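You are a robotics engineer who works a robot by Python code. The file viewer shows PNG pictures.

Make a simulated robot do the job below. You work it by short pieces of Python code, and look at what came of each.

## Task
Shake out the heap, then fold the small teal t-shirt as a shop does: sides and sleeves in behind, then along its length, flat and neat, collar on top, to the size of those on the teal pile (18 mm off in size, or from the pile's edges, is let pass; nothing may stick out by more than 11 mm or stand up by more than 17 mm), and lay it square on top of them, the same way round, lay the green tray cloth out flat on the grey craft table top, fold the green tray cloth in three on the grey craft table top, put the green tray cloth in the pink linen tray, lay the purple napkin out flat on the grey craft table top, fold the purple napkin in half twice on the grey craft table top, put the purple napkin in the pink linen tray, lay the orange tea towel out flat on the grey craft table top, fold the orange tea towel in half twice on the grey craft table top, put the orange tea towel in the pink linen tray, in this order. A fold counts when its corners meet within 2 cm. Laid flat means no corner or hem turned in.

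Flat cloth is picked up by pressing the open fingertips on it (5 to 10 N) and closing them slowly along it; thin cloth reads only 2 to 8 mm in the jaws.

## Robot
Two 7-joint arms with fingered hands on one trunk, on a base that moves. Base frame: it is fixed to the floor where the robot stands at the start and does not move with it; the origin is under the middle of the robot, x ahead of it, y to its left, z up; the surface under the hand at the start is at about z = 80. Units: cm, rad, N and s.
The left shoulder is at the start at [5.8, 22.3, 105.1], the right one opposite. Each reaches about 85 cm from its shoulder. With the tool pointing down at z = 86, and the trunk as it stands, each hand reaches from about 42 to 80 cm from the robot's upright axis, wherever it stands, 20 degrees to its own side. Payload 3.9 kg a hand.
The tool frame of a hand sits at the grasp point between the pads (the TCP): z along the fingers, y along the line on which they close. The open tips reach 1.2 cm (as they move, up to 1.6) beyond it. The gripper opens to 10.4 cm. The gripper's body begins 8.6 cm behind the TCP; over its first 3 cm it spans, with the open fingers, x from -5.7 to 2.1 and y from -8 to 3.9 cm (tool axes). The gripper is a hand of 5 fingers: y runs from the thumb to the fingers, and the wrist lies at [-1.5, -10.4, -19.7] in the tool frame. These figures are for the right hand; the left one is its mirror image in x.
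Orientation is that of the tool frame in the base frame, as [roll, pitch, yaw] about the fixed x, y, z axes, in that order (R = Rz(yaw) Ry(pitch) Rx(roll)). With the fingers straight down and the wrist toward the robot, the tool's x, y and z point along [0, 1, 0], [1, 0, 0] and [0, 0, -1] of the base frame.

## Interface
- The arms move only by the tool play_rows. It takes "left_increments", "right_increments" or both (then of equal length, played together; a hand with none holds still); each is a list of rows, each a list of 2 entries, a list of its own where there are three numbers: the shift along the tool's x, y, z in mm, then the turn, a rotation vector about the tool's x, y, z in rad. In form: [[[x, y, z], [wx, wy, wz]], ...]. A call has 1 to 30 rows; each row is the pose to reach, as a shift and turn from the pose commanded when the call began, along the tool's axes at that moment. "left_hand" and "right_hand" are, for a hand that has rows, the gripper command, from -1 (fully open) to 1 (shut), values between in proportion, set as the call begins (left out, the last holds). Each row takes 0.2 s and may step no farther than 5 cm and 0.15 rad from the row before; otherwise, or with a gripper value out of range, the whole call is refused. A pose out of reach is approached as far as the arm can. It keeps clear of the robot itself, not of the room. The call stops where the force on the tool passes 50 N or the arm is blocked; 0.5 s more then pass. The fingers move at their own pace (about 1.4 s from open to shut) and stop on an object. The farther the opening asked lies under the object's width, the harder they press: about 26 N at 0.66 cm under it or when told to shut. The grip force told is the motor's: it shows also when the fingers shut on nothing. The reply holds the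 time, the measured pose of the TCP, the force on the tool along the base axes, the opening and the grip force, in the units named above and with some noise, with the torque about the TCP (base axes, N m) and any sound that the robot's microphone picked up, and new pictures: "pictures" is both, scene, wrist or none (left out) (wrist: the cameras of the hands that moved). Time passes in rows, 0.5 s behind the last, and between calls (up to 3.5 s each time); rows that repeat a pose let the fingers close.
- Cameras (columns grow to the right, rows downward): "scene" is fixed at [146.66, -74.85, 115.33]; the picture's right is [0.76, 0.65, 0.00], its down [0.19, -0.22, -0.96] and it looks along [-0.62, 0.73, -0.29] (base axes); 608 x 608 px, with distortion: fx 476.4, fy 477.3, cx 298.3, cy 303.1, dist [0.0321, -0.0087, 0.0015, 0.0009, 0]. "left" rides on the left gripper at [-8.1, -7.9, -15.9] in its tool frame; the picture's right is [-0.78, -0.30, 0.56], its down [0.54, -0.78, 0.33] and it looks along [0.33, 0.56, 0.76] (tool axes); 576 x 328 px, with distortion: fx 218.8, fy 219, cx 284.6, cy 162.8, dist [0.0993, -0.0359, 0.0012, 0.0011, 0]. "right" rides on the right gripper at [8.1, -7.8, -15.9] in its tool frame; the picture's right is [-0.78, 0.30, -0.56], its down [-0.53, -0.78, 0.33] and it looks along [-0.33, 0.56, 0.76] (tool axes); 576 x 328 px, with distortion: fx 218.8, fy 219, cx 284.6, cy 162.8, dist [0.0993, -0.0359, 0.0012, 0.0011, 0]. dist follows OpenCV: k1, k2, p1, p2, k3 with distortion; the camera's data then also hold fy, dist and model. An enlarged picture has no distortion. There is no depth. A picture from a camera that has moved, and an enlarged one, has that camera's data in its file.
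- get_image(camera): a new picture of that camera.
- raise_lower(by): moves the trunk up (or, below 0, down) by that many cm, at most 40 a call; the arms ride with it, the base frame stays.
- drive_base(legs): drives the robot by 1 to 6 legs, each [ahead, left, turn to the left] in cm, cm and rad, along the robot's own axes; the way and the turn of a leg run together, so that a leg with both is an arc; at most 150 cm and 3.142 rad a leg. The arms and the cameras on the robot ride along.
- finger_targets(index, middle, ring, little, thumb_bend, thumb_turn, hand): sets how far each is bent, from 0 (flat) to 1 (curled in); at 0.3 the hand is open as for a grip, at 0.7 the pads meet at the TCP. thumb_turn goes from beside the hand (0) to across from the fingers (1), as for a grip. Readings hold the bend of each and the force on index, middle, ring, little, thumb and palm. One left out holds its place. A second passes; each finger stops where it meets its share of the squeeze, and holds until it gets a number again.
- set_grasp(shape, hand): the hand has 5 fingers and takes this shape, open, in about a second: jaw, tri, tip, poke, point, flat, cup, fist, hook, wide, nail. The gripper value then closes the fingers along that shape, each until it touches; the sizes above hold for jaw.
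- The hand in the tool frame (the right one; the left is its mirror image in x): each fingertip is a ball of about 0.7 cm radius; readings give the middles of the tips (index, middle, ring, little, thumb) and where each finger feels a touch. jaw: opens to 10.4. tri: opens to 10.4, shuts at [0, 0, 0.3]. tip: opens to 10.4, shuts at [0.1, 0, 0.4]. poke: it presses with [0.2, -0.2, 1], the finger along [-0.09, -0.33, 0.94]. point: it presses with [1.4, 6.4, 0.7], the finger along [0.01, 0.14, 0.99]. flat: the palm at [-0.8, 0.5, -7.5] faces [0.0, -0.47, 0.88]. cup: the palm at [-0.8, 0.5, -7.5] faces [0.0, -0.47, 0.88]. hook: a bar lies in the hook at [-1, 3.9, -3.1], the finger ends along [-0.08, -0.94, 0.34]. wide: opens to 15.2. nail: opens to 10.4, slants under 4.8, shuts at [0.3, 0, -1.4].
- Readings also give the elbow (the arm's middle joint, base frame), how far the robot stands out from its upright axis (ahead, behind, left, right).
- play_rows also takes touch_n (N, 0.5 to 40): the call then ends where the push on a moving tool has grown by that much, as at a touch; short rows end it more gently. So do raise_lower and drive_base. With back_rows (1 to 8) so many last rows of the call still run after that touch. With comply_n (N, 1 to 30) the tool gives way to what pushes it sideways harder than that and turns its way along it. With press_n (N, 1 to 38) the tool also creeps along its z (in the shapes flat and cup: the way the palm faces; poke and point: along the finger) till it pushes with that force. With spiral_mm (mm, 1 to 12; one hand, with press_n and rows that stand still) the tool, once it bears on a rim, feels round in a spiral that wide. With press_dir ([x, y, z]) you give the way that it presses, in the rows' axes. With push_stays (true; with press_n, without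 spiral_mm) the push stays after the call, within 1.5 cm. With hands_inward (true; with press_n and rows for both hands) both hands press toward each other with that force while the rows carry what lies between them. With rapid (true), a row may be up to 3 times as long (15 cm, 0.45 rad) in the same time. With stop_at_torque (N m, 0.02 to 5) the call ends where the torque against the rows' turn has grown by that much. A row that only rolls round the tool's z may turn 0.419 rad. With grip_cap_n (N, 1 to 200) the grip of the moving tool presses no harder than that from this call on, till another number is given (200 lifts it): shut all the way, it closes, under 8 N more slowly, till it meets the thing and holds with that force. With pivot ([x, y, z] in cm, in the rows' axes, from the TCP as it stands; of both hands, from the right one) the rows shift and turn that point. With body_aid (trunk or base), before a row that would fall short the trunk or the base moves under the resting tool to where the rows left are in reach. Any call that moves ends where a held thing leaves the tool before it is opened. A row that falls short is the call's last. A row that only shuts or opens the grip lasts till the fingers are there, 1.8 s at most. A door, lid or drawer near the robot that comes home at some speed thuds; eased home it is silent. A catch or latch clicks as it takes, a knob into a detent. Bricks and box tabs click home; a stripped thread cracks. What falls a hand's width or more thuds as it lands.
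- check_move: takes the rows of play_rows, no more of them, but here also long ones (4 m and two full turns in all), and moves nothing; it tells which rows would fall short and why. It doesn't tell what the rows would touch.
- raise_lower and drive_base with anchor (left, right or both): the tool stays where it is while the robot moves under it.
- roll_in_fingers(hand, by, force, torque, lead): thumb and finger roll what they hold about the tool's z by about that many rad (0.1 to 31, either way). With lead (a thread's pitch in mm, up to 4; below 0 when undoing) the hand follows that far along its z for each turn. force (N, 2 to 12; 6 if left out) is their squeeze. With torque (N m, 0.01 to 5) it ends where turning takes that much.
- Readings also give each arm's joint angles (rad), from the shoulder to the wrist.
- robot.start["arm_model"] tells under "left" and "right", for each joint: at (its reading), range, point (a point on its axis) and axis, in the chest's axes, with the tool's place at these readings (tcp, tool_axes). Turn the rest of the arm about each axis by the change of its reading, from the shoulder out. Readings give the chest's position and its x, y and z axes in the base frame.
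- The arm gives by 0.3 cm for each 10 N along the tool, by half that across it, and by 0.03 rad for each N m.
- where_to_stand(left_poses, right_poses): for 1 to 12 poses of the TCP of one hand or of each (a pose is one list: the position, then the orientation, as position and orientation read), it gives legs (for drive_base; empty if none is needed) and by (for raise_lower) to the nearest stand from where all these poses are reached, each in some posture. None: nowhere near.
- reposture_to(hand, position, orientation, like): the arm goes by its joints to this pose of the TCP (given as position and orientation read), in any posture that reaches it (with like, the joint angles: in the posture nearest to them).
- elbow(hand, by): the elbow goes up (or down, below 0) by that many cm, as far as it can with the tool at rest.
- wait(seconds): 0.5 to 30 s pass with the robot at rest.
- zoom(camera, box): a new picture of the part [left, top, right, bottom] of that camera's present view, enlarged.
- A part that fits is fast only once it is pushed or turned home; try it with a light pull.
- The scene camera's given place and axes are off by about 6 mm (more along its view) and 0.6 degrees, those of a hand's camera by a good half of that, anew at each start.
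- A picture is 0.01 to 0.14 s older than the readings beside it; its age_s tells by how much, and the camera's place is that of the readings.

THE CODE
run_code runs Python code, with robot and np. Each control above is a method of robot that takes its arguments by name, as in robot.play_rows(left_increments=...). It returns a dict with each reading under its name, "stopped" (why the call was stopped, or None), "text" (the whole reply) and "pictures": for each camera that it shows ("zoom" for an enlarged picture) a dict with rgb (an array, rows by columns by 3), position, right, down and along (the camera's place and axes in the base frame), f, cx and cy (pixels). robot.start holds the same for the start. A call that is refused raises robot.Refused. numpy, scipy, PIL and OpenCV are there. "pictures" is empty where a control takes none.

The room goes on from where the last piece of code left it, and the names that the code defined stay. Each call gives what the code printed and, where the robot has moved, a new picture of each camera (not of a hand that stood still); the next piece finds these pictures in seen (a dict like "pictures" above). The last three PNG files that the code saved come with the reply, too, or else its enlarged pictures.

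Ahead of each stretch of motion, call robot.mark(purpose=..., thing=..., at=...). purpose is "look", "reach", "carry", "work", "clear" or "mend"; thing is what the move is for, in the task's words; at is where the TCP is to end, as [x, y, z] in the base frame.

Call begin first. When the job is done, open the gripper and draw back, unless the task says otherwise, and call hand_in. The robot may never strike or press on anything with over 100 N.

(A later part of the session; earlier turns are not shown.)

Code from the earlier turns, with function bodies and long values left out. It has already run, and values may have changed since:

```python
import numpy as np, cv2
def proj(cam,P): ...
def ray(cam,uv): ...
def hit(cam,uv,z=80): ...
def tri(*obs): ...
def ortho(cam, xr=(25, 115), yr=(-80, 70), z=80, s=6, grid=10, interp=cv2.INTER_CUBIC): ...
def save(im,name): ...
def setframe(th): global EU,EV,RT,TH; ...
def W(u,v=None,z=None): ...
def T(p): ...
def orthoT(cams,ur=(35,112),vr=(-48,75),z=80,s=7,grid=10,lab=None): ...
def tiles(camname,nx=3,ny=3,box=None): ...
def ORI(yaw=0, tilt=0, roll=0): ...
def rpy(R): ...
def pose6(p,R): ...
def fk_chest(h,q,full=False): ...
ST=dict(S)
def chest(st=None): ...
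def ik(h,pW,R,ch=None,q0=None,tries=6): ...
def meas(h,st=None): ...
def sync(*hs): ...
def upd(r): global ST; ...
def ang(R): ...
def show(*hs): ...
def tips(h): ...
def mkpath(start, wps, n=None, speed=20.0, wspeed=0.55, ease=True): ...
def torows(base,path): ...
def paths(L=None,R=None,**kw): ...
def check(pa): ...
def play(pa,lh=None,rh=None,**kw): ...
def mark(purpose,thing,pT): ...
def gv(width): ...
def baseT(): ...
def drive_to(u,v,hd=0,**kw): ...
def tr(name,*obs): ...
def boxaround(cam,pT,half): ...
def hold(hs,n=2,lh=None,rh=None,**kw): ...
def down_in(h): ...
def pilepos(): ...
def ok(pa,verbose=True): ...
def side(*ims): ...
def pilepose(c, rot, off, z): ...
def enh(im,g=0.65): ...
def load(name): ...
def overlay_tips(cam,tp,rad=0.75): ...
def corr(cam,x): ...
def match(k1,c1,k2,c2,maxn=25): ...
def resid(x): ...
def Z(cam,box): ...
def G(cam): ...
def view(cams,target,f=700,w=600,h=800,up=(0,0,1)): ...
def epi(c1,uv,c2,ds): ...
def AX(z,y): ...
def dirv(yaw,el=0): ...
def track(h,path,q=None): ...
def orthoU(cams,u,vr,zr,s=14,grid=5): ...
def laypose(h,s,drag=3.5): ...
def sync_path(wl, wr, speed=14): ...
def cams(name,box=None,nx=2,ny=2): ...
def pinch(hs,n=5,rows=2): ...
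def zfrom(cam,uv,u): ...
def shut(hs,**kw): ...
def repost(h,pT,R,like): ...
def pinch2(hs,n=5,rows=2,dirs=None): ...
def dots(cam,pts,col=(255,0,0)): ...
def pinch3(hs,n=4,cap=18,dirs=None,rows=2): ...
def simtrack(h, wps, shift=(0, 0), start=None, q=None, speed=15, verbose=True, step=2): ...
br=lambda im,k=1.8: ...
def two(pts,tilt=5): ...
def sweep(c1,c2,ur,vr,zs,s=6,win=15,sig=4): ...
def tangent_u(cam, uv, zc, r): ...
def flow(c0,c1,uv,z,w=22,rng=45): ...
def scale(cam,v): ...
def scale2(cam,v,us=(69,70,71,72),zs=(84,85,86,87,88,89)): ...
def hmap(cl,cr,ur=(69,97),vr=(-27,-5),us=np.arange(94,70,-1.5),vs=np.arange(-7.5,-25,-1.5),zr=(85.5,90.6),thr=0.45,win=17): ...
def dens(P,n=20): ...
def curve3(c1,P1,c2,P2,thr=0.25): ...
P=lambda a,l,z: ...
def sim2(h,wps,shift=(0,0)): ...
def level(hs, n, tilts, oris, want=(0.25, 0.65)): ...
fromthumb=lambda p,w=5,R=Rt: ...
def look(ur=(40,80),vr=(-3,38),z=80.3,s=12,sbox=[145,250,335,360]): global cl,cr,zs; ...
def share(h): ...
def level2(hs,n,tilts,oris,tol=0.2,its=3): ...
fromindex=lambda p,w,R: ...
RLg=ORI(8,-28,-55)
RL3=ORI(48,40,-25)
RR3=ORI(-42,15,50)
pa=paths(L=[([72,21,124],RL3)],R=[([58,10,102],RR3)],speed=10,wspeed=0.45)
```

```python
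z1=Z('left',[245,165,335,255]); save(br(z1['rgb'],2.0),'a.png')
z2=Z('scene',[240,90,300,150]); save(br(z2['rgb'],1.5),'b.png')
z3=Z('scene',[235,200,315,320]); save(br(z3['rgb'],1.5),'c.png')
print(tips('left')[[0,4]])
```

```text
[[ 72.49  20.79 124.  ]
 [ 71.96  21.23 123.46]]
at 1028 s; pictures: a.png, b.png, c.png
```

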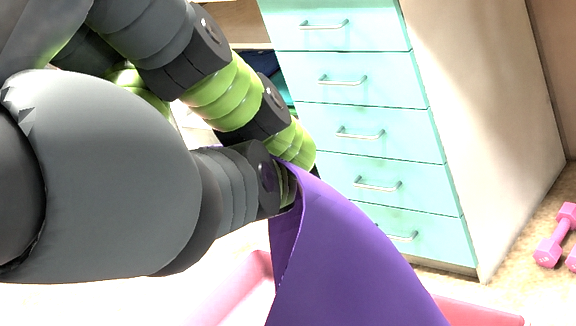

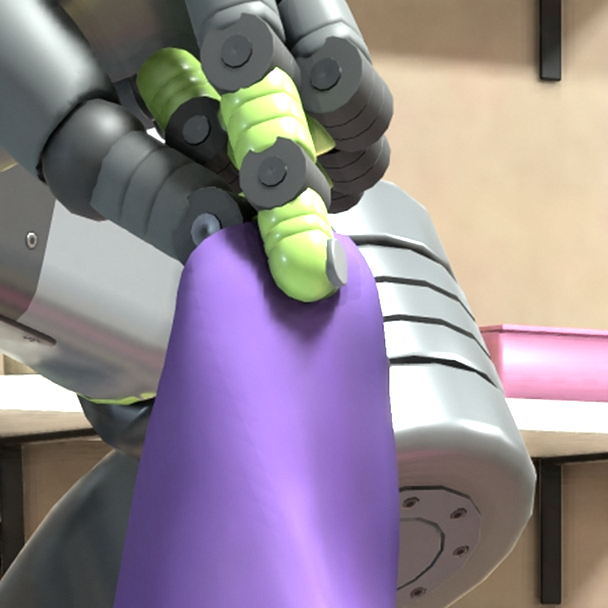

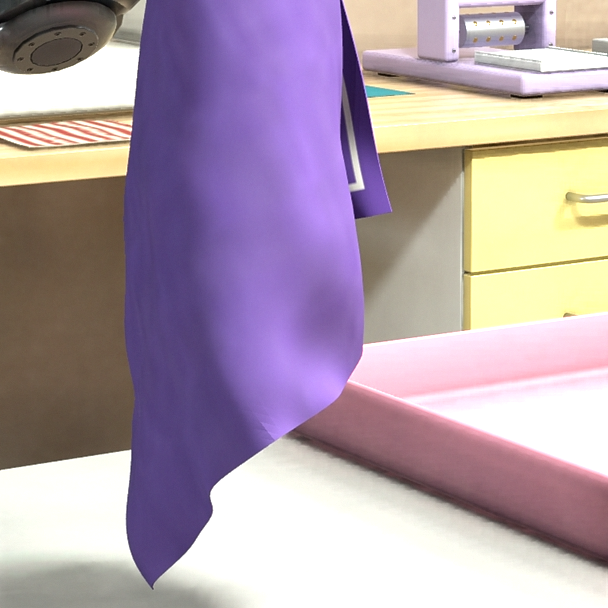

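```python
for p in ([68,26,123],[66,32,123]):
    for o in [(0,15,45),(0,10,60),(-15,10,60),(-30,10,65),(-20,5,75),(10,20,45),(-40,5,70)]:
        print(p,o,*sim2('left',[(p,ORI(*o))]))
```

```text
[68, 26, 123] (0, 15, 45) 0.0 [ 2.38  0.09 -1.73  1.09  0.75 -1.77  0.54] [ 2.47  0.18 -1.62  1.31  1.06 -1.7   1.66] [ 2.47  0.09 -1.73  1.09  1.06 -1.77  0.54] [ 38.  37. 126.]
[68, 26, 123] (0, 10, 60) 0.0 [ 2.38 -0.03 -1.85  0.98  0.75 -1.82  0.36] [ 2.46  0.17 -1.62  1.31  1.01 -1.71  1.66] [ 2.46 -0.03 -1.85  0.98  1.01 -1.82  0.36] [ 38.  33. 125.]
[68, 26, 123] (-15, 10, 60) 0.0 [ 2.38  0.15 -1.8   1.27  0.74 -1.7   0.36] [ 2.51  0.18 -1.63  1.32  1.03 -1.66  1.66] [ 2.51  0.15 -1.8   1.28  1.03 -1.67  0.36] [ 37.  39. 127.]
[68, 26, 123] (-30, 10, 65) 0.0 [ 2.37  0.18 -1.82  1.33  0.74 -1.7   0.32] [ 2.56  0.3  -1.63  1.52  1.   -1.48  1.67] [ 2.56  0.3  -1.82  1.52  1.   -1.48  0.32] [ 35.  44. 127.]
[68, 26, 123] (-20, 5, 75) 0.0 [ 2.37  0.13 -1.92  1.29  0.74 -1.7   0.25] [ 2.55  0.18 -1.63  1.38  0.97 -1.64  1.67] [ 2.55  0.13 -1.92  1.38  0.97 -1.64  0.25] [ 36.  38. 127.]
[68, 26, 123] (10, 20, 45) 0.0 [ 2.38 -0.   -1.79  0.98  0.75 -1.85  0.64] [ 2.46  0.17 -1.62  1.31  0.99 -1.71  1.66] [ 2.46 -0.   -1.79  0.98  0.99 -1.85  0.64] [ 38.  34. 125.]
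[68, 26, 123] (-40, 5, 70) 0.0 [ 2.37  0.18 -1.84  1.34  0.73 -1.69  0.18] [ 2.58  0.37 -1.63  1.61  1.01 -1.34  1.67] [ 2.58  0.37 -1.84  1.61  1.01 -1.34  0.18] [ 34.  46. 127.]
[66, 32, 123] (0, 15, 45) 0.0 [ 2.38  0.19 -1.74  1.31  0.75 -1.79  0.56] [ 2.51  0.29 -1.62  1.33  1.07 -1.71  1.66] [ 2.51  0.29 -1.74  1.32  1.07 -1.79  0.56] [ 36.  44. 126.]
[66, 32, 123] (0, 10, 60) 0.0 [ 2.38  0.17 -1.86  1.23  0.75 -1.84  0.41] [ 2.52  0.19 -1.62  1.32  1.02 -1.71  1.66] [ 2.52  0.18 -1.86  1.25  1.02 -1.84  0.41] [ 37.  40. 127.]
[66, 32, 123] (-15, 10, 60) 0.0 [ 2.38  0.19 -1.82  1.33  0.75 -1.7   0.37] [ 2.56  0.34 -1.62  1.48  1.03 -1.67  1.66] [ 2.56  0.34 -1.82  1.48  1.03 -1.67  0.37] [ 35.  45. 127.]
[66, 32, 123] (-30, 10, 65) 0.0 [ 2.38  0.19 -1.83  1.34  0.74 -1.7   0.29] [ 2.6   0.48 -1.63  1.68  1.   -1.47  1.67] [ 2.6   0.48 -1.83  1.68  1.   -1.47  0.29] [ 33.  50. 127.]
[66, 32, 123] (-20, 5, 75) 0.0 [ 2.38  0.18 -1.94  1.33  0.74 -1.7   0.26] [ 2.6   0.31 -1.63  1.58  0.96 -1.64  1.67] [ 2.6   0.31 -1.94  1.58  0.96 -1.64  0.26] [ 34.  45. 128.]
[66, 32, 123] (10, 20, 45) 0.0 [ 2.38  0.18 -1.8   1.24  0.75 -1.88  0.69] [ 2.5   0.21 -1.62  1.32  1.01 -1.71  1.66] [ 2.5   0.21 -1.8   1.24  1.01 -1.88  0.69] [ 37.  41. 126.]
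[66, 32, 123] (-40, 5, 70) 0.0 [ 2.38  0.19 -1.86  1.34  0.73 -1.7   0.14] [ 2.63  0.56 -1.63  1.76  1.01 -1.33  1.67] [ 2.63  0.56 -1.86  1.76  1.01 -1.33  0.14] [ 32.  52. 126.]
at 1028 s; pictures: none, as the robot has not moved
```

```python
RL3=ORI(0,10,60); RR3=ORI(-15,8,60)
pa=paths(L=[([66,28,123],RL3)],R=[([61,9,100],RR3)],speed=10,wspeed=0.5)
if ok(pa):
    mark('reach','purple napkin',[61,9,100]); r=play(pa); robot.wait(seconds=1.5); show()
    zs=Z('scene',[200,80,400,320]); cr=[G('right')]+tiles('right',1,1,[120,80,340,300]); cl=[G('left')]
    vr=view(cr,[66,27,100],f=620,w=600,h=760); save(br(vr['rgb'],1.8),'a.png'); save(br(zs['rgb'],1.3),'c.png')
```

```text
OK
L T [ 66.21  27.98 123.12] ytr [ 0.3 10.2 59.7] F [ 0.7 -0.1 -1.1] w 0.0 gf 15.5 ff [0.0, 0.0, 0.0, 0.0, 0.0, 0.0] q [ 2.5   0.07 -1.84  1.15  1.03 -1.87  0.42]
R T [ 60.97   9.01 100.03] ytr [-14.8   8.   60. ] F [-1.2  0.5 -0.1] w 4.15 gf 0.1 ff [0.1, 0.1, 0.1, 0.0, 0.0, 0.0] q [ 1.35  0.84 -1.    2.2   0.65 -0.98  1.96]
  t 1032.5 stopped None
at 1035 s; pictures: scene, right, left, a.png, c.png
```

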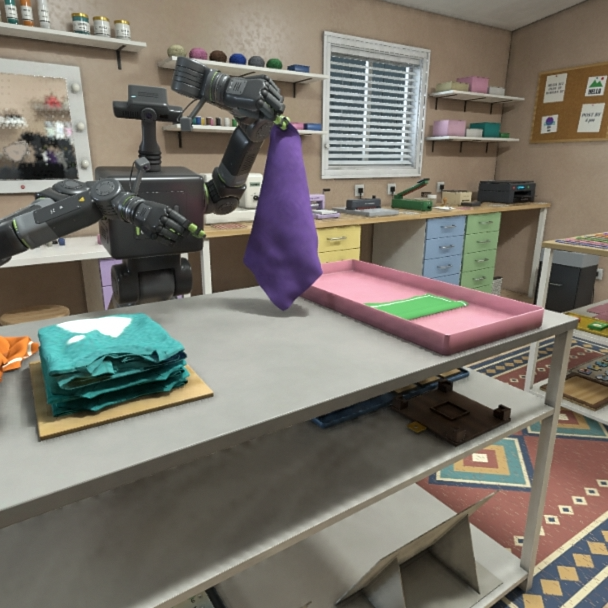

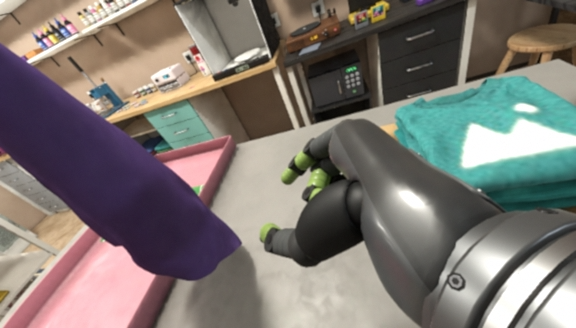

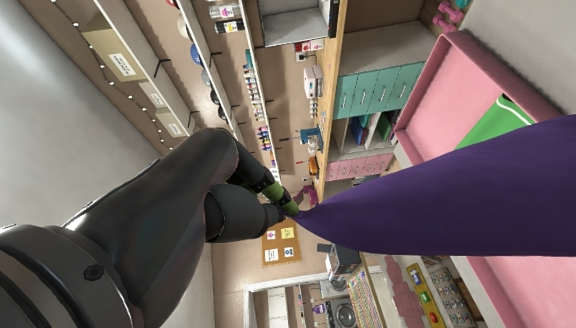

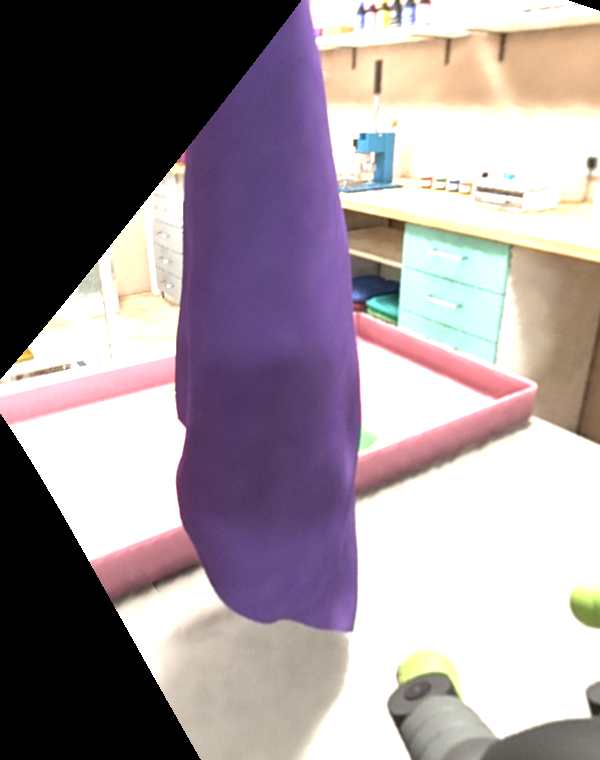

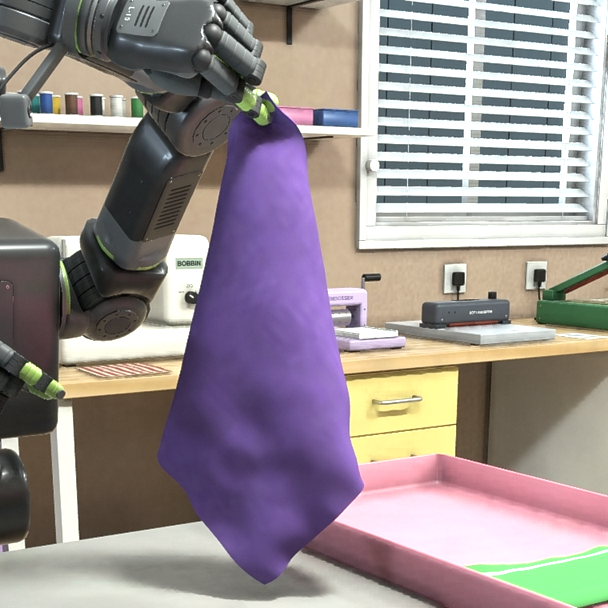

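```python
for o in [(70,5,-60),(80,5,-60),(90,5,-60),(85,10,-55)]:
    print(o,*sim2('left',[([70,24,124],ORI(35,15,0)),([74,22,124],ORI(*o))]))
RL3=ORI(82,5,-60); RR3=ORI(-50,10,55)
pa=paths(L=[([70,24,124],ORI(35,15,0)),([74,22,124],RL3)],R=[([59,13,100],RR3)],speed=10,wspeed=0.55)
if ok(pa):
    mark('reach','purple napkin',[59,13,100]); r=play(pa); robot.wait(seconds=1.5); show()
    zs=Z('scene',[200,80,400,320]); cr=[G('right')]+tiles('right',1,1,[120,80,340,300]); cl=[G('left')]
    vr=view(cr,[73,21,100],f=620,w=600,h=760); save(br(vr['rgb'],1.8),'a.png'); save(br(zs['rgb'],1.3),'c.png')
```

```text
(70, 5, -60) 0.0 [ 2.28  0.   -1.83  0.77  0.81 -1.86  0.44] [ 2.5   0.27 -1.48  1.33  1.14 -1.66  2.42] [ 2.28  0.27 -1.48  1.33  0.81 -1.66  2.42] [ 40.  43. 121.]
(80, 5, -60) 0.0 [ 2.3   0.   -1.83  0.77  0.79 -1.86  0.44] [ 2.5   0.17 -1.53  1.2   1.14 -1.76  2.49] [ 2.3   0.16 -1.53  1.2   0.79 -1.78  2.49] [ 41.  39. 122.]
(90, 5, -60) 0.0 [ 2.31  0.   -1.83  0.77  0.79 -1.88  0.44] [ 2.5   0.1  -1.57  1.12  1.14 -1.79  2.54] [ 2.31  0.03 -1.59  1.03  0.79 -1.88  2.54] [ 41.  35. 122.]
(85, 10, -55) 0.0 [ 2.33  0.   -1.83  0.77  0.81 -1.86  0.44] [ 2.5   0.1  -1.57  1.12  1.14 -1.78  2.39] [ 2.33  0.05 -1.59  1.04  0.81 -1.85  2.39] [ 40.  36. 123.]
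OK
L T [ 74.11  22.13 124.05] ytr [ 81.8   4.8 -60. ] F [ 0.   0.  -0.2] w 0.0 gf 14.9 ff [0.1, 0.1, 0.0, 0.0, 0.0, 0.0] q [ 2.33  0.13 -1.56  1.18  0.82 -1.8   2.52]
R T [58.93 12.9  99.92] ytr [-50.1   9.9  55. ] F [ 0.4  0.4 -0.2] w 4.15 gf 0.0 ff [0.0, 0.0, 0.0, 0.0, 0.1, 0.0] q [ 1.63  0.34 -1.33  2.21  0.32 -2.02  2.51]
  t 1042.8 stopped None
at 1045 s; pictures: scene, right, left, a.png, c.png
```

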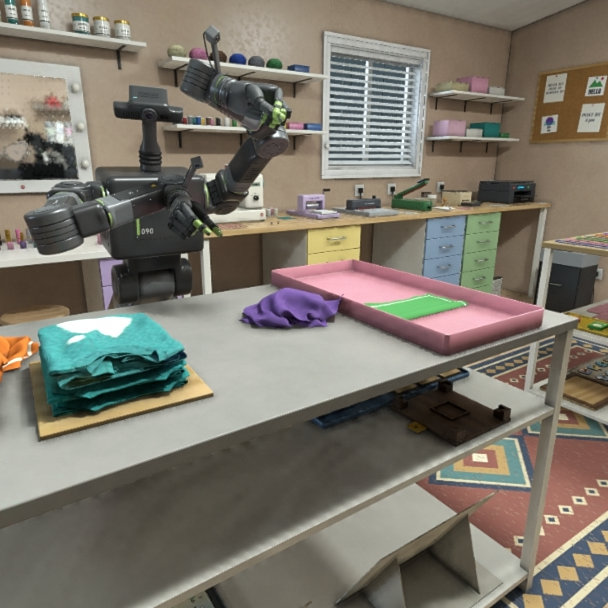

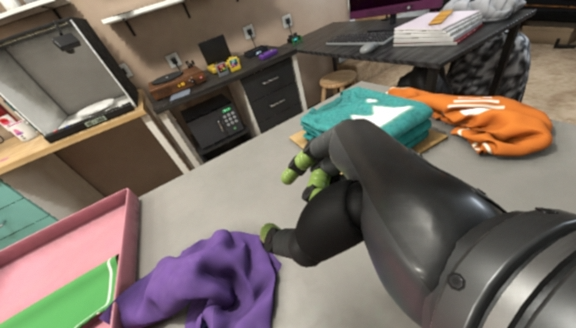

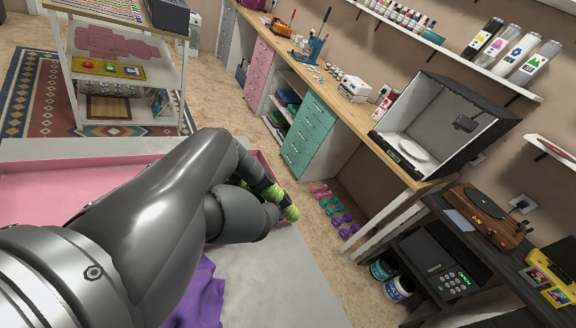

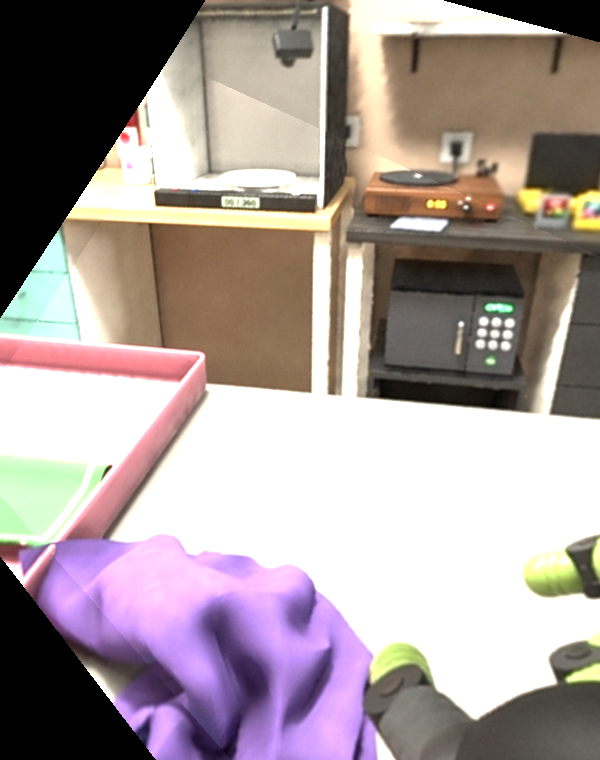

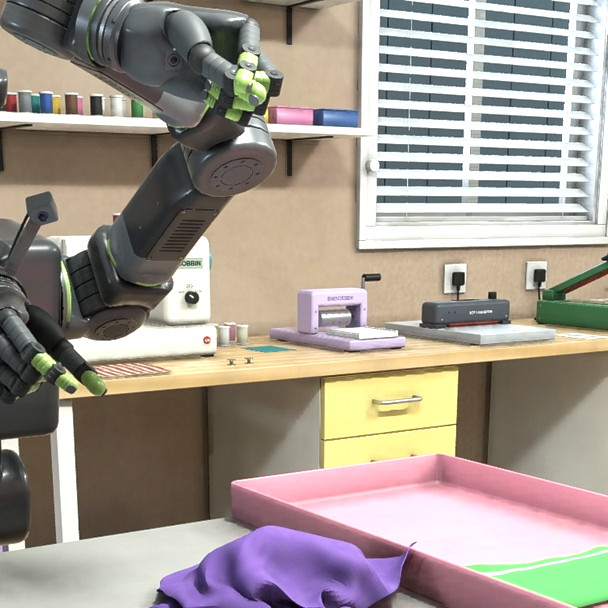

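```python
mark('mend','purple napkin',[64,42,98])
pa=paths(L=[([68,32,113],ORI(35,5,-35)),([64,43,99],ORI(0,0,-25))],R=[([59,12,99],ORI(-10,0,20))],speed=20)
if ok(pa):
    r=play(pa,lh=gv(4)); show()
    zs=Z('scene',[230,270,360,345]); cr=[G('right')]+tiles('right',2,1,[0,0,300,250]); cl=[G('left')]+tiles('left',2,1,[280,80,576,328])
    save(side(br(orthoT(cl,(50,85),(8,46),82,s=14,grid=5),1.5),br(orthoT(cr,(50,85),(8,46),82,s=14,grid=5),1.4)),'b.png'); save(br(zs['rgb'],1.3),'c.png')
```

```text
OK
L T [64.35 43.05 99.11] ytr [ -0.1   0.1 -25.4] F [-0.2 -0.3 -0.6] w 3.76 gf 0.0 ff [0.0, 0.1, 0.1, 0.0, 0.0, 0.0] q [ 1.94  1.16 -1.46  1.66  1.68 -1.09  0.66]
R T [59.   12.02 98.98] ytr [-10.1  -0.   19.9] F [ 0.4 -0.3 -0.4] w 4.15 gf 0.1 ff [0.0, 0.1, 0.0, 0.0, 0.1, 0.0] q [ 1.75  0.48 -1.16  1.94  1.06 -1.65  1.63]
  t 1049.6 stopped None
at 1050 s; pictures: scene, right, left, b.png, c.png
```

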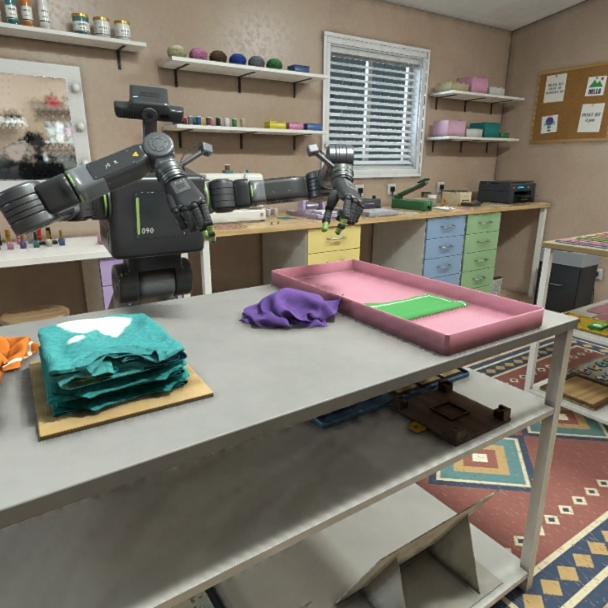

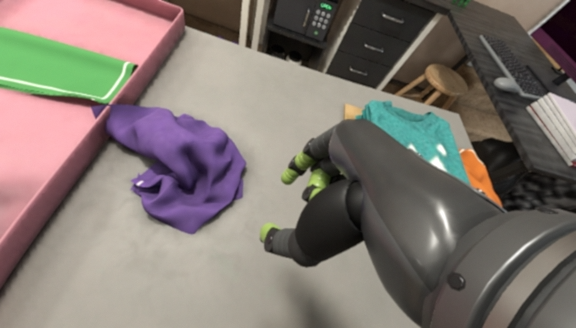

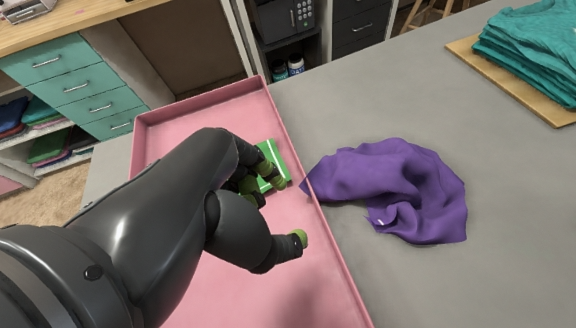

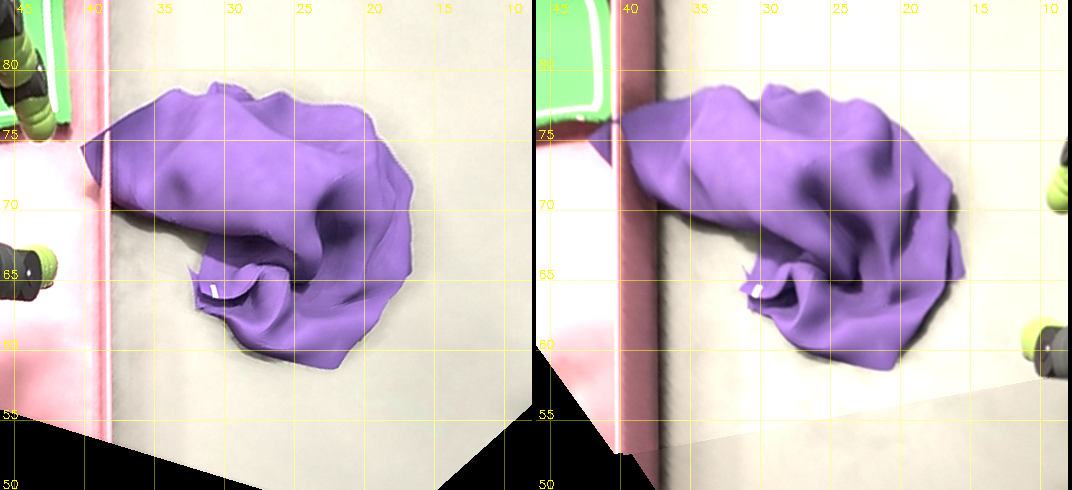

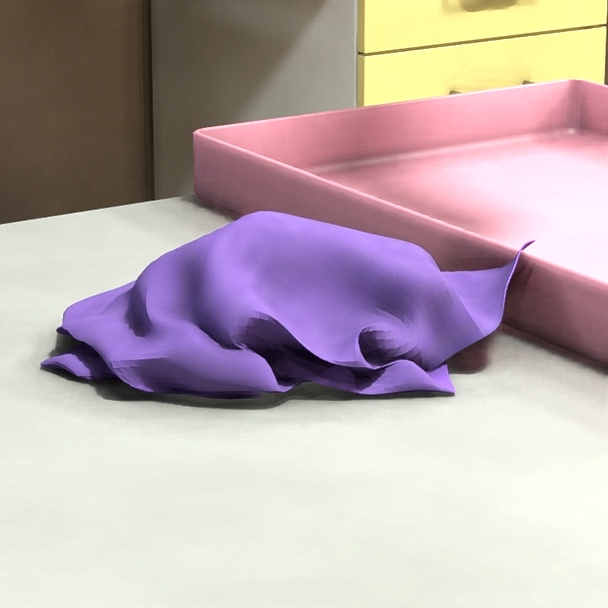

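```python
zl=Z('left',[290,130,480,255]); zr=Z('right',[85,95,255,240])
zl2=Z('left',[350,190,430,245]); zr2=Z('right',[120,150,200,205])
save(np.concatenate([side(br(zl['rgb'],1.9),br(zr['rgb'],1.6)),side(br(zl2['rgb'],2.2),br(zr2['rgb'],2))],0),'a.png')
hmap(cl,cr,ur=(55,82),vr=(13,43),us=np.arange(79,57,-1.5),vs=np.arange(40,15,-1.5),zr=(80,88),thr=0.45,win=13)
```

```text
40.0  38.5  37.0  35.5  34.0  32.5  31.0  29.5  28.0  26.5  25.0  23.5  22.0  20.5  19.0  17.5  16.0
 79.0  82.3  84.4   -    82.9  83.2  83.4  84.0  83.8  83.5  83.5  81.8  82.7  82.1  81.5  82.3  82.4  80.2
 77.5   -    84.4   -    82.5  82.5  84.2  86.2  85.8  85.3  85.0  81.9  84.7  84.1  83.6  83.2  82.8  81.4
 76.0  84.3  85.8  82.6  82.4   -    84.8  82.0  87.7  87.7  87.3  87.1  86.8  86.5  83.8  85.0  81.9  82.9
 74.5   -    84.3   -    82.3  85.1  85.0  81.9  85.5  81.0  84.0  87.5  87.6  87.9  87.3  82.2  82.2  87.4
 73.0  82.2  84.3  83.9   -    84.6  85.1  81.2  86.0  85.9  85.3  84.2  81.9   -     -    82.2  81.9  81.7
 71.5  82.6   -    83.5  83.6  84.0  84.2  85.8  86.3  86.6  86.2  86.8  86.6  85.7  85.5   -    80.2  85.9
 70.0  82.9  84.4  82.9  80.0  80.9  83.5  83.5  86.4  86.6  87.2  87.3  87.0  85.8  83.7  84.1  84.2  81.0
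 68.5  83.0   -    81.1  80.0  81.3  83.9  80.0  86.5  86.4  83.5  86.9  84.0  85.2   -    80.0  84.4  81.1
 67.0  83.0  82.2  81.4  82.4  80.0  80.0  86.9  84.4  84.8  84.5  83.7  82.9  83.1   -    82.8  81.4  80.7
 65.5  82.9  81.9  87.8  80.0  80.0  80.4  80.7   -    85.3  82.7  82.8  87.9  83.8  87.9  82.7  84.7  80.4
 64.0  83.0  82.0  81.3  80.0  80.1  80.4  85.1  82.2  82.3  82.3  82.6  80.3  80.9  81.6  81.8  84.9  80.4
 62.5  83.0  81.9  81.2  80.0  80.1  80.0  80.0  80.3  82.7  82.7  81.9  81.5  81.6  81.2  80.6  80.5  80.2
 61.0  82.9  81.8  83.8  84.0  80.0  80.0  80.0  80.1  80.0  86.8  82.1  81.9  82.8  80.2  80.3  80.3  80.0
 59.5  82.9   -    83.6  83.5  80.0  80.0  80.1  80.0  80.0  80.0  82.0  81.6  80.8  80.2  80.2  80.2   -  
 58.0  83.0   -    87.9  83.2  80.0  80.0  80.0  83.3  81.3  83.5  84.9  80.2  80.8  80.4  80.0   -     -  
median 82.79999999999984
at 1050 s; pictures: a.png
```

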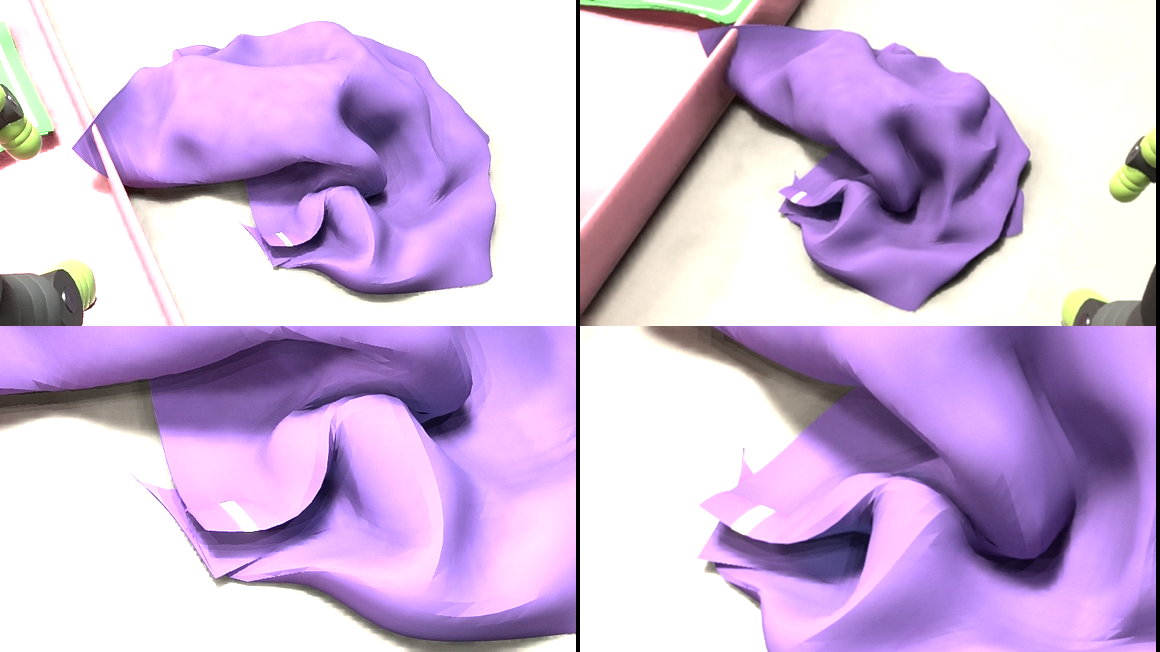

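```python
zl=Z('left',[285,155,345,215]); zr=Z('right',[80,90,140,140]); zs=Z('scene',[315,285,355,330])
save(side(br(zl['rgb'],1.4),br(zr['rgb'],1.3)),'a.png'); save(br(zs['rgb'],1.2),'c.png')
```

```text
at 1050 s; pictures: a.png, c.png
```

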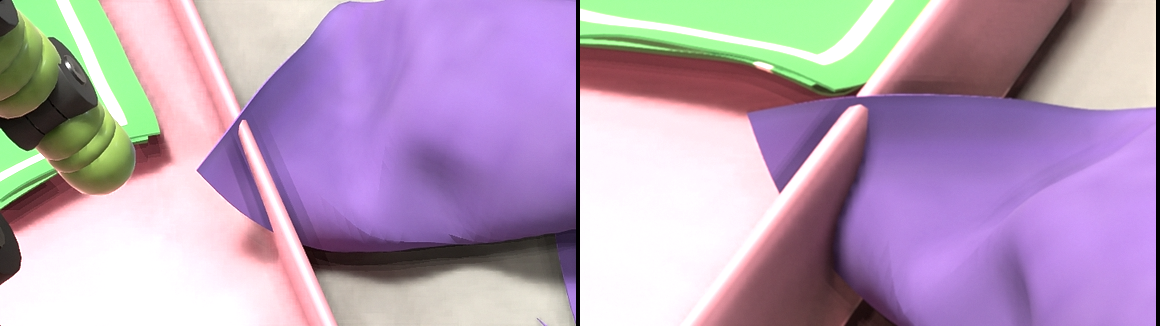

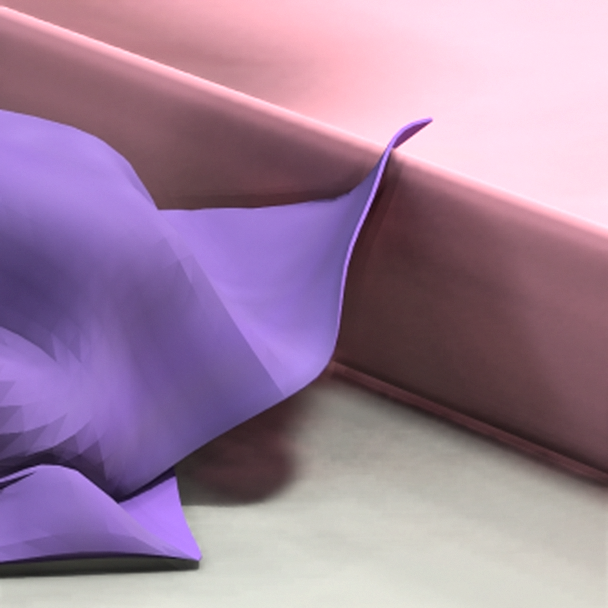

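```python
show()
```

```text
L T [64.35 43.05 99.11] ytr [ -0.1   0.1 -25.4] F [-0.2 -0.3 -0.6] w 3.76 gf 0.0 ff [0.0, 0.1, 0.1, 0.0, 0.0, 0.0] q [ 1.94  1.16 -1.46  1.66  1.68 -1.09  0.66]
R T [59.   12.02 98.98] ytr [-10.1  -0.   19.9] F [ 0.4 -0.3 -0.4] w 4.15 gf 0.1 ff [0.0, 0.1, 0.0, 0.0, 0.1, 0.0] q [ 1.75  0.48 -1.16  1.94  1.06 -1.65  1.63]
  t 1049.6 stopped None
at 1050 s; pictures: none, as the robot has not moved
```

```python
l=G('left'); r_=G('right'); s_=G('scene')
save(np.vstack([br(l['rgb'],1.2),r_['rgb']]),'a.png'); save(s_['rgb'],'b.png')
zs=Z('scene',[215,240,335,330]); save(zs['rgb'],'c.png')
```

```text
<lambda> (im, k=1.8)
'list' object has no attribute '__name__'
at 1050 s; pictures: a.png, b.png, c.png
```

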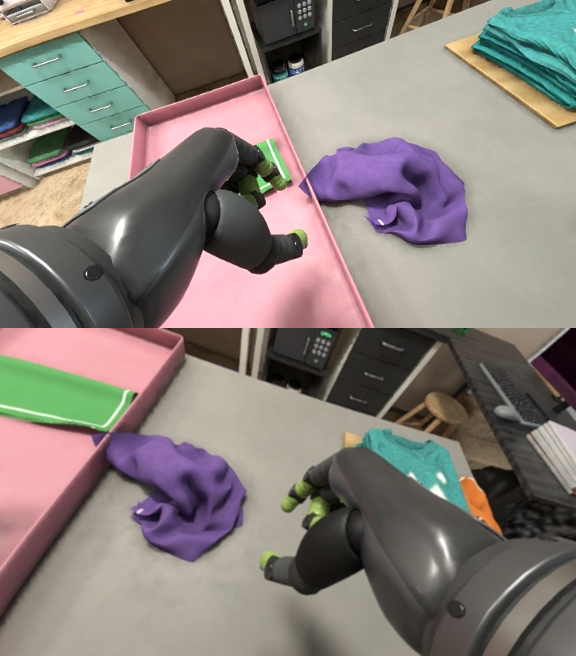

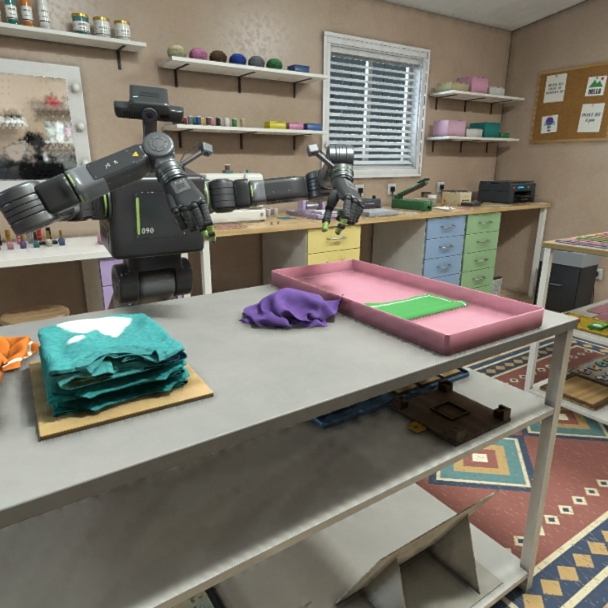

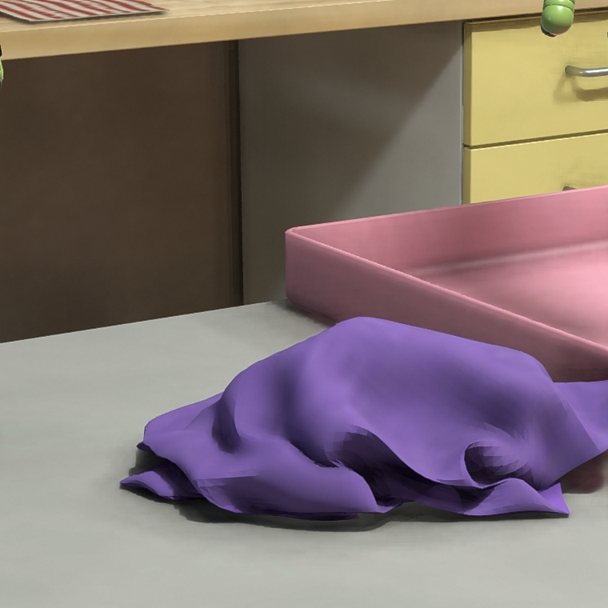

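```python
zl2=Z('left',[290,100,480,290]); zr2=Z('right',[80,75,260,255]); zs2=Z('scene',[235,265,355,345])
save(br(zl2['rgb'],1.3),'a.png'); save(br(zr2['rgb'],1.4),'b.png'); save(br(zs2['rgb'],1.3),'c.png')
print(zl2['rgb'].shape,zr2['rgb'].shape,zs2['rgb'].shape)
tr('c1',(zl,(197,170)),(zr,(170,113)),(zs_c1,(432,120))) if 'zs_c1' in globals() else tr('c1',(zl,(197,170)),(zr,(170,113)))
```

```text
(326, 576, 3) (326, 576, 3) (608, 608, 3)
c1 [73.28 40.42 84.42] [0.08 0.08]
at 1050 s; pictures: a.png, b.png, c.png
```

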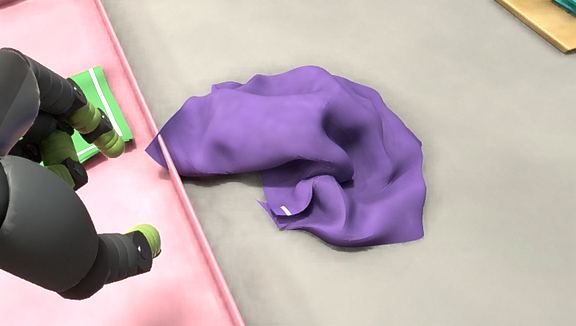

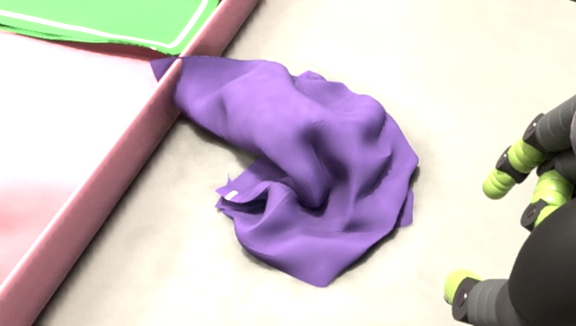

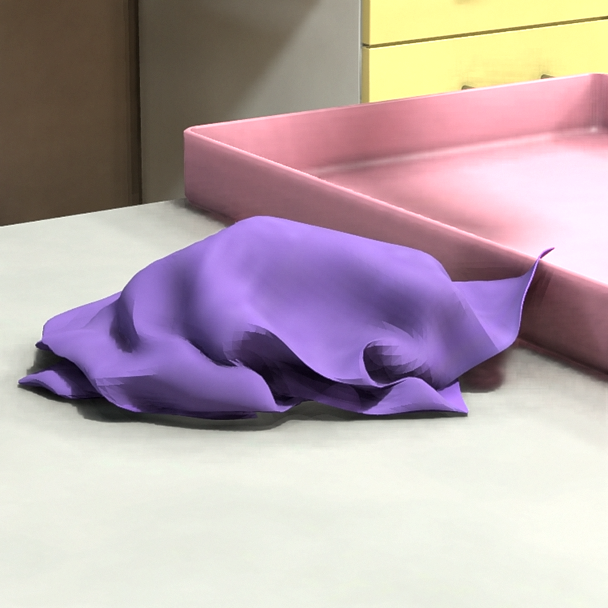

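```python
zl3=Z('left',[330,172,426,236]); zr3=Z('right',[110,150,206,214])
save(cv2.resize(br(zl3['rgb'],1.5),None,fx=1.7,fy=1.7,interpolation=cv2.INTER_CUBIC),'a.png'); save(cv2.resize(br(zr3['rgb'],1.8),None,fx=1.7,fy=1.7,interpolation=cv2.INTER_CUBIC),'b.png')
tr('c1',(zl2,(145,150)),(zr2,(150,61)),(zs2,(554,249)))
tr('spike',(zl2,(257,201)),(zr2,(217,191)))
tr('k2',(zl2,(280,230)),(zr2,(217,207)))
tr('k3',(zl2,(422,238)),(zr2,(325,287)))
cl=[G('left')]+tiles('left',2,2,[280,100,500,270]); cr=[G('right')]+tiles('right',2,2,[70,80,270,250])
save(side(br(orthoT(cl,(55,83),(12,44),82.5,s=22,grid=5),1.4),br(orthoT(cr,(55,83),(12,44),82.5,s=22,grid=5),1.6)),'c.png')
```

```text
c1 [73.34 40.45 84.43] [0.13 0.06 0.13]
spike [65.63 32.18 80.12] [0.65 0.65]
k2 [63.33 31.47 80.3 ] [0.17 0.17]
k3 [58.84 20.93 79.92] [0.15 0.15]
at 1050 s; pictures: a.png, b.png, c.png
```

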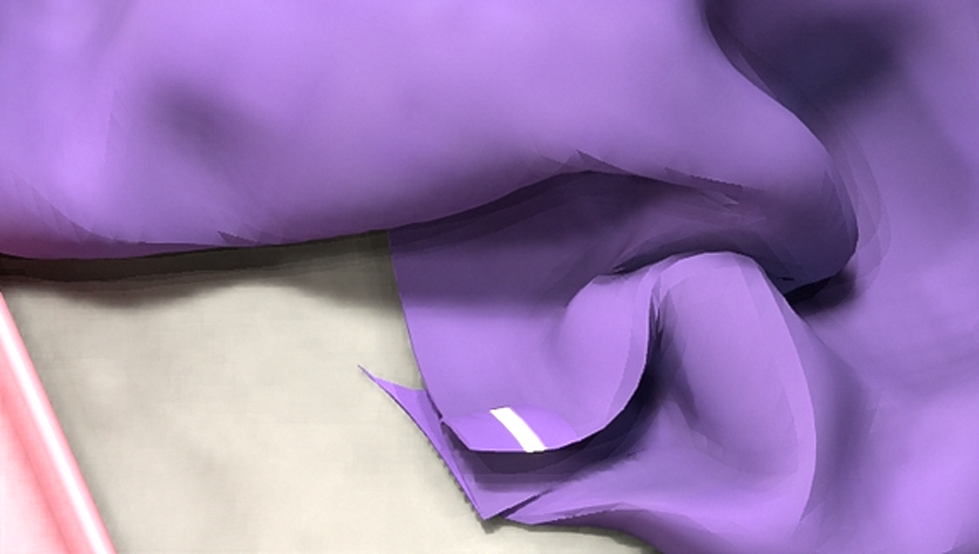

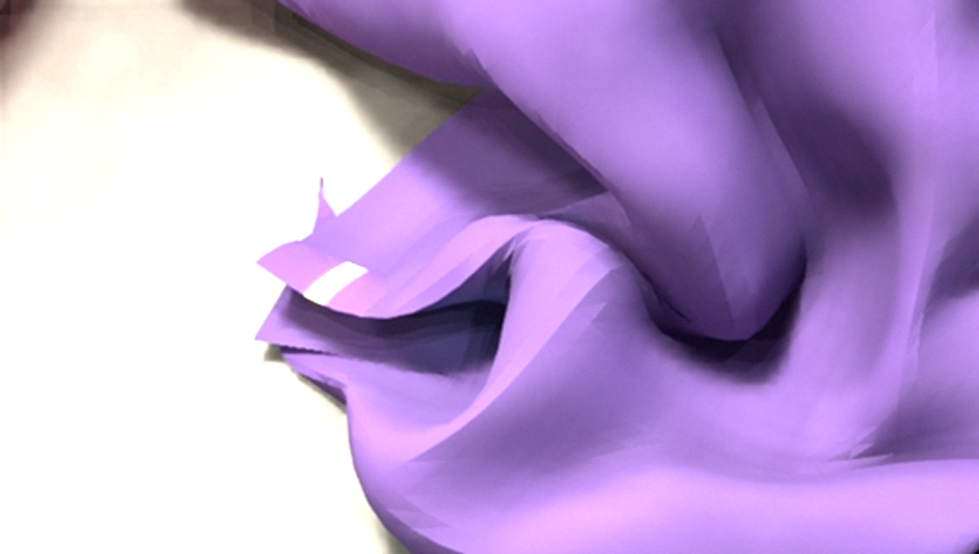

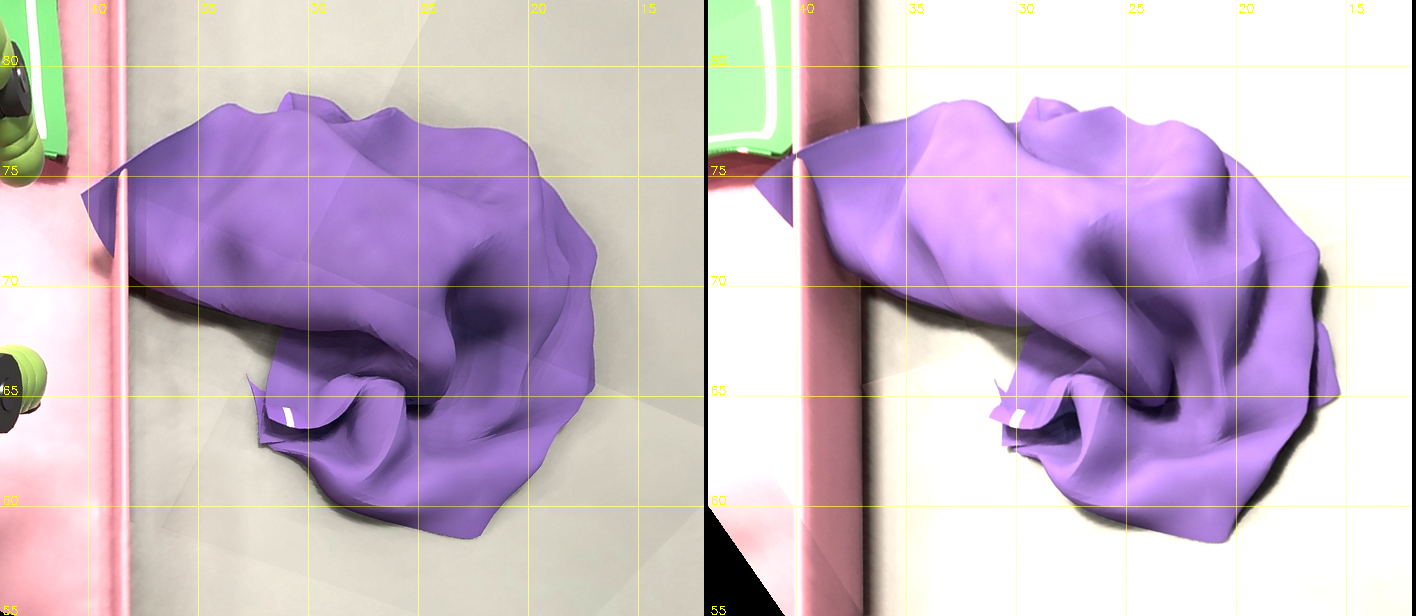

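```python
Rc=ORI(-68,14,-12)
for R_ in [ORI(-68,14,-12),ORI(-68,14,0),ORI(-68,14,12),ORI(-75,14,12),ORI(-60,14,10)]:
    print(np.round(ang(R_)),sim2('left',[((73,39,90),R_),((73,38.5,84),R_),((73,36,85),R_)]))
print(np.array(ST['left_fingertips']))
```

```text
[-68.  14. -12.] (np.float64(0.0), array([ 1.6 ,  0.46, -1.45,  0.37,  1.71, -1.57, -1.29]), array([ 1.92,  1.13, -1.22,  1.61,  2.17, -1.06,  0.58]), array([ 1.6 ,  0.49, -1.23,  0.52,  2.17, -1.45, -1.19]), array([ 42.,  50., 101.]))
[-68.  14.   0.] (np.float64(0.0), array([ 1.53,  0.68, -1.45,  0.89,  1.7 , -1.27, -1.17]), array([ 1.93,  1.13, -1.23,  1.62,  2.11, -1.04,  0.58]), array([ 1.55,  0.68, -1.24,  0.95,  2.09, -1.16, -1.09]), array([ 39.,  55., 100.]))
[-68.  14.  12.] (np.float64(0.0), array([ 1.5 ,  0.81, -1.46,  1.19,  1.68, -1.07, -1.11]), array([ 1.93,  1.14, -1.26,  1.63,  2.01, -0.9 ,  0.6 ]), array([ 1.53,  0.81, -1.29,  1.23,  1.97, -0.9 , -1.03]), array([ 36.,  59., 100.]))
[-75.  14.  12.] (np.float64(0.0), array([ 1.5 ,  0.76, -1.45,  1.07,  1.69, -1.14, -1.28]), array([ 1.93,  1.14, -1.22,  1.63,  2.08, -1.01,  0.59]), array([ 1.52,  0.76, -1.24,  1.12,  2.05, -1.03, -1.21]), array([ 37.,  57., 100.]))
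[-60.  14.  10.] (np.float64(0.0), array([ 1.52,  0.84, -1.46,  1.27,  1.68, -1.08, -0.9 ]), array([ 1.93,  1.13, -1.31,  1.63,  1.93, -0.81,  0.6 ]), array([ 1.55,  0.84, -1.34,  1.31,  1.88, -0.81, -0.81]), array([ 36.,  59., 100.]))
[[-0.02  2.66  0.4 ]
 [ 0.83 -0.35 -4.66]
 [ 2.46 -0.77 -5.6 ]
 [ 3.66 -0.81 -6.22]
 [-0.06 -2.82  0.29]]
at 1050 s; pictures: none, as the robot has not moved
```

```python
mark('mend','purple napkin',(72.6,39.2,89.5))
upd(robot.set_grasp(shape='tri',hand='left')); print(np.array(ST['left_fingertips']))
Rc=ORI(-75,14,6)
p1=fromthumb((72.8,41.7,89),3.2,Rc); print(p1)
pa=paths(L=[(p1,Rc)],speed=16)
if ok(pa): play(pa,lh=gv(3.2))
show('left'); print(np.array(ST['left_fingertips'])); print(np.round(tips('left'),2))
zl=Z('left',[200,120,380,300]); zs=Z('scene',[280,240,380,340]); zr=Z('right',[60,70,180,190])
save(br(zl['rgb'],1.3),'a.png'); save(zs['rgb'],'b.png'); save(br(zr['rgb'],1.3),'c.png')
```

```text
[[-0.75  5.75  0.38]
 [ 0.87  5.49  0.52]
 [ 2.46 -0.77 -5.6 ]
 [ 3.66 -0.81 -6.22]
 [ 0.01 -5.93  0.27]]
[73.34 39.58 89.83]
OK
L T [73.59 39.34 90.03] ytr [-75.2  14.4   5.9] F [ 0.2 -0.3 -0.2] w 3.26 gf 0.0 ff [0.0, 0.0, 0.0, 0.1, 0.0, 0.1] q [ 1.63  0.7  -1.22  0.88  2.12 -1.29 -1.25]
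  t 1054.1 stopped None
[[-0.78  2.31  0.45]
 [ 0.93  2.37  0.36]
 [ 2.43 -0.7  -5.5 ]
 [ 3.66 -0.78 -6.2 ]
 [-0.03 -2.39  0.3 ]]
[[73.49 36.86 90.09]
 [75.12 37.3  90.36]
 [74.84 41.84 95.4 ]
 [75.89 42.41 96.17]
 [73.02 41.51 89.14]]
at 1054 s; pictures: scene, left, a.png, b.png, c.png
```

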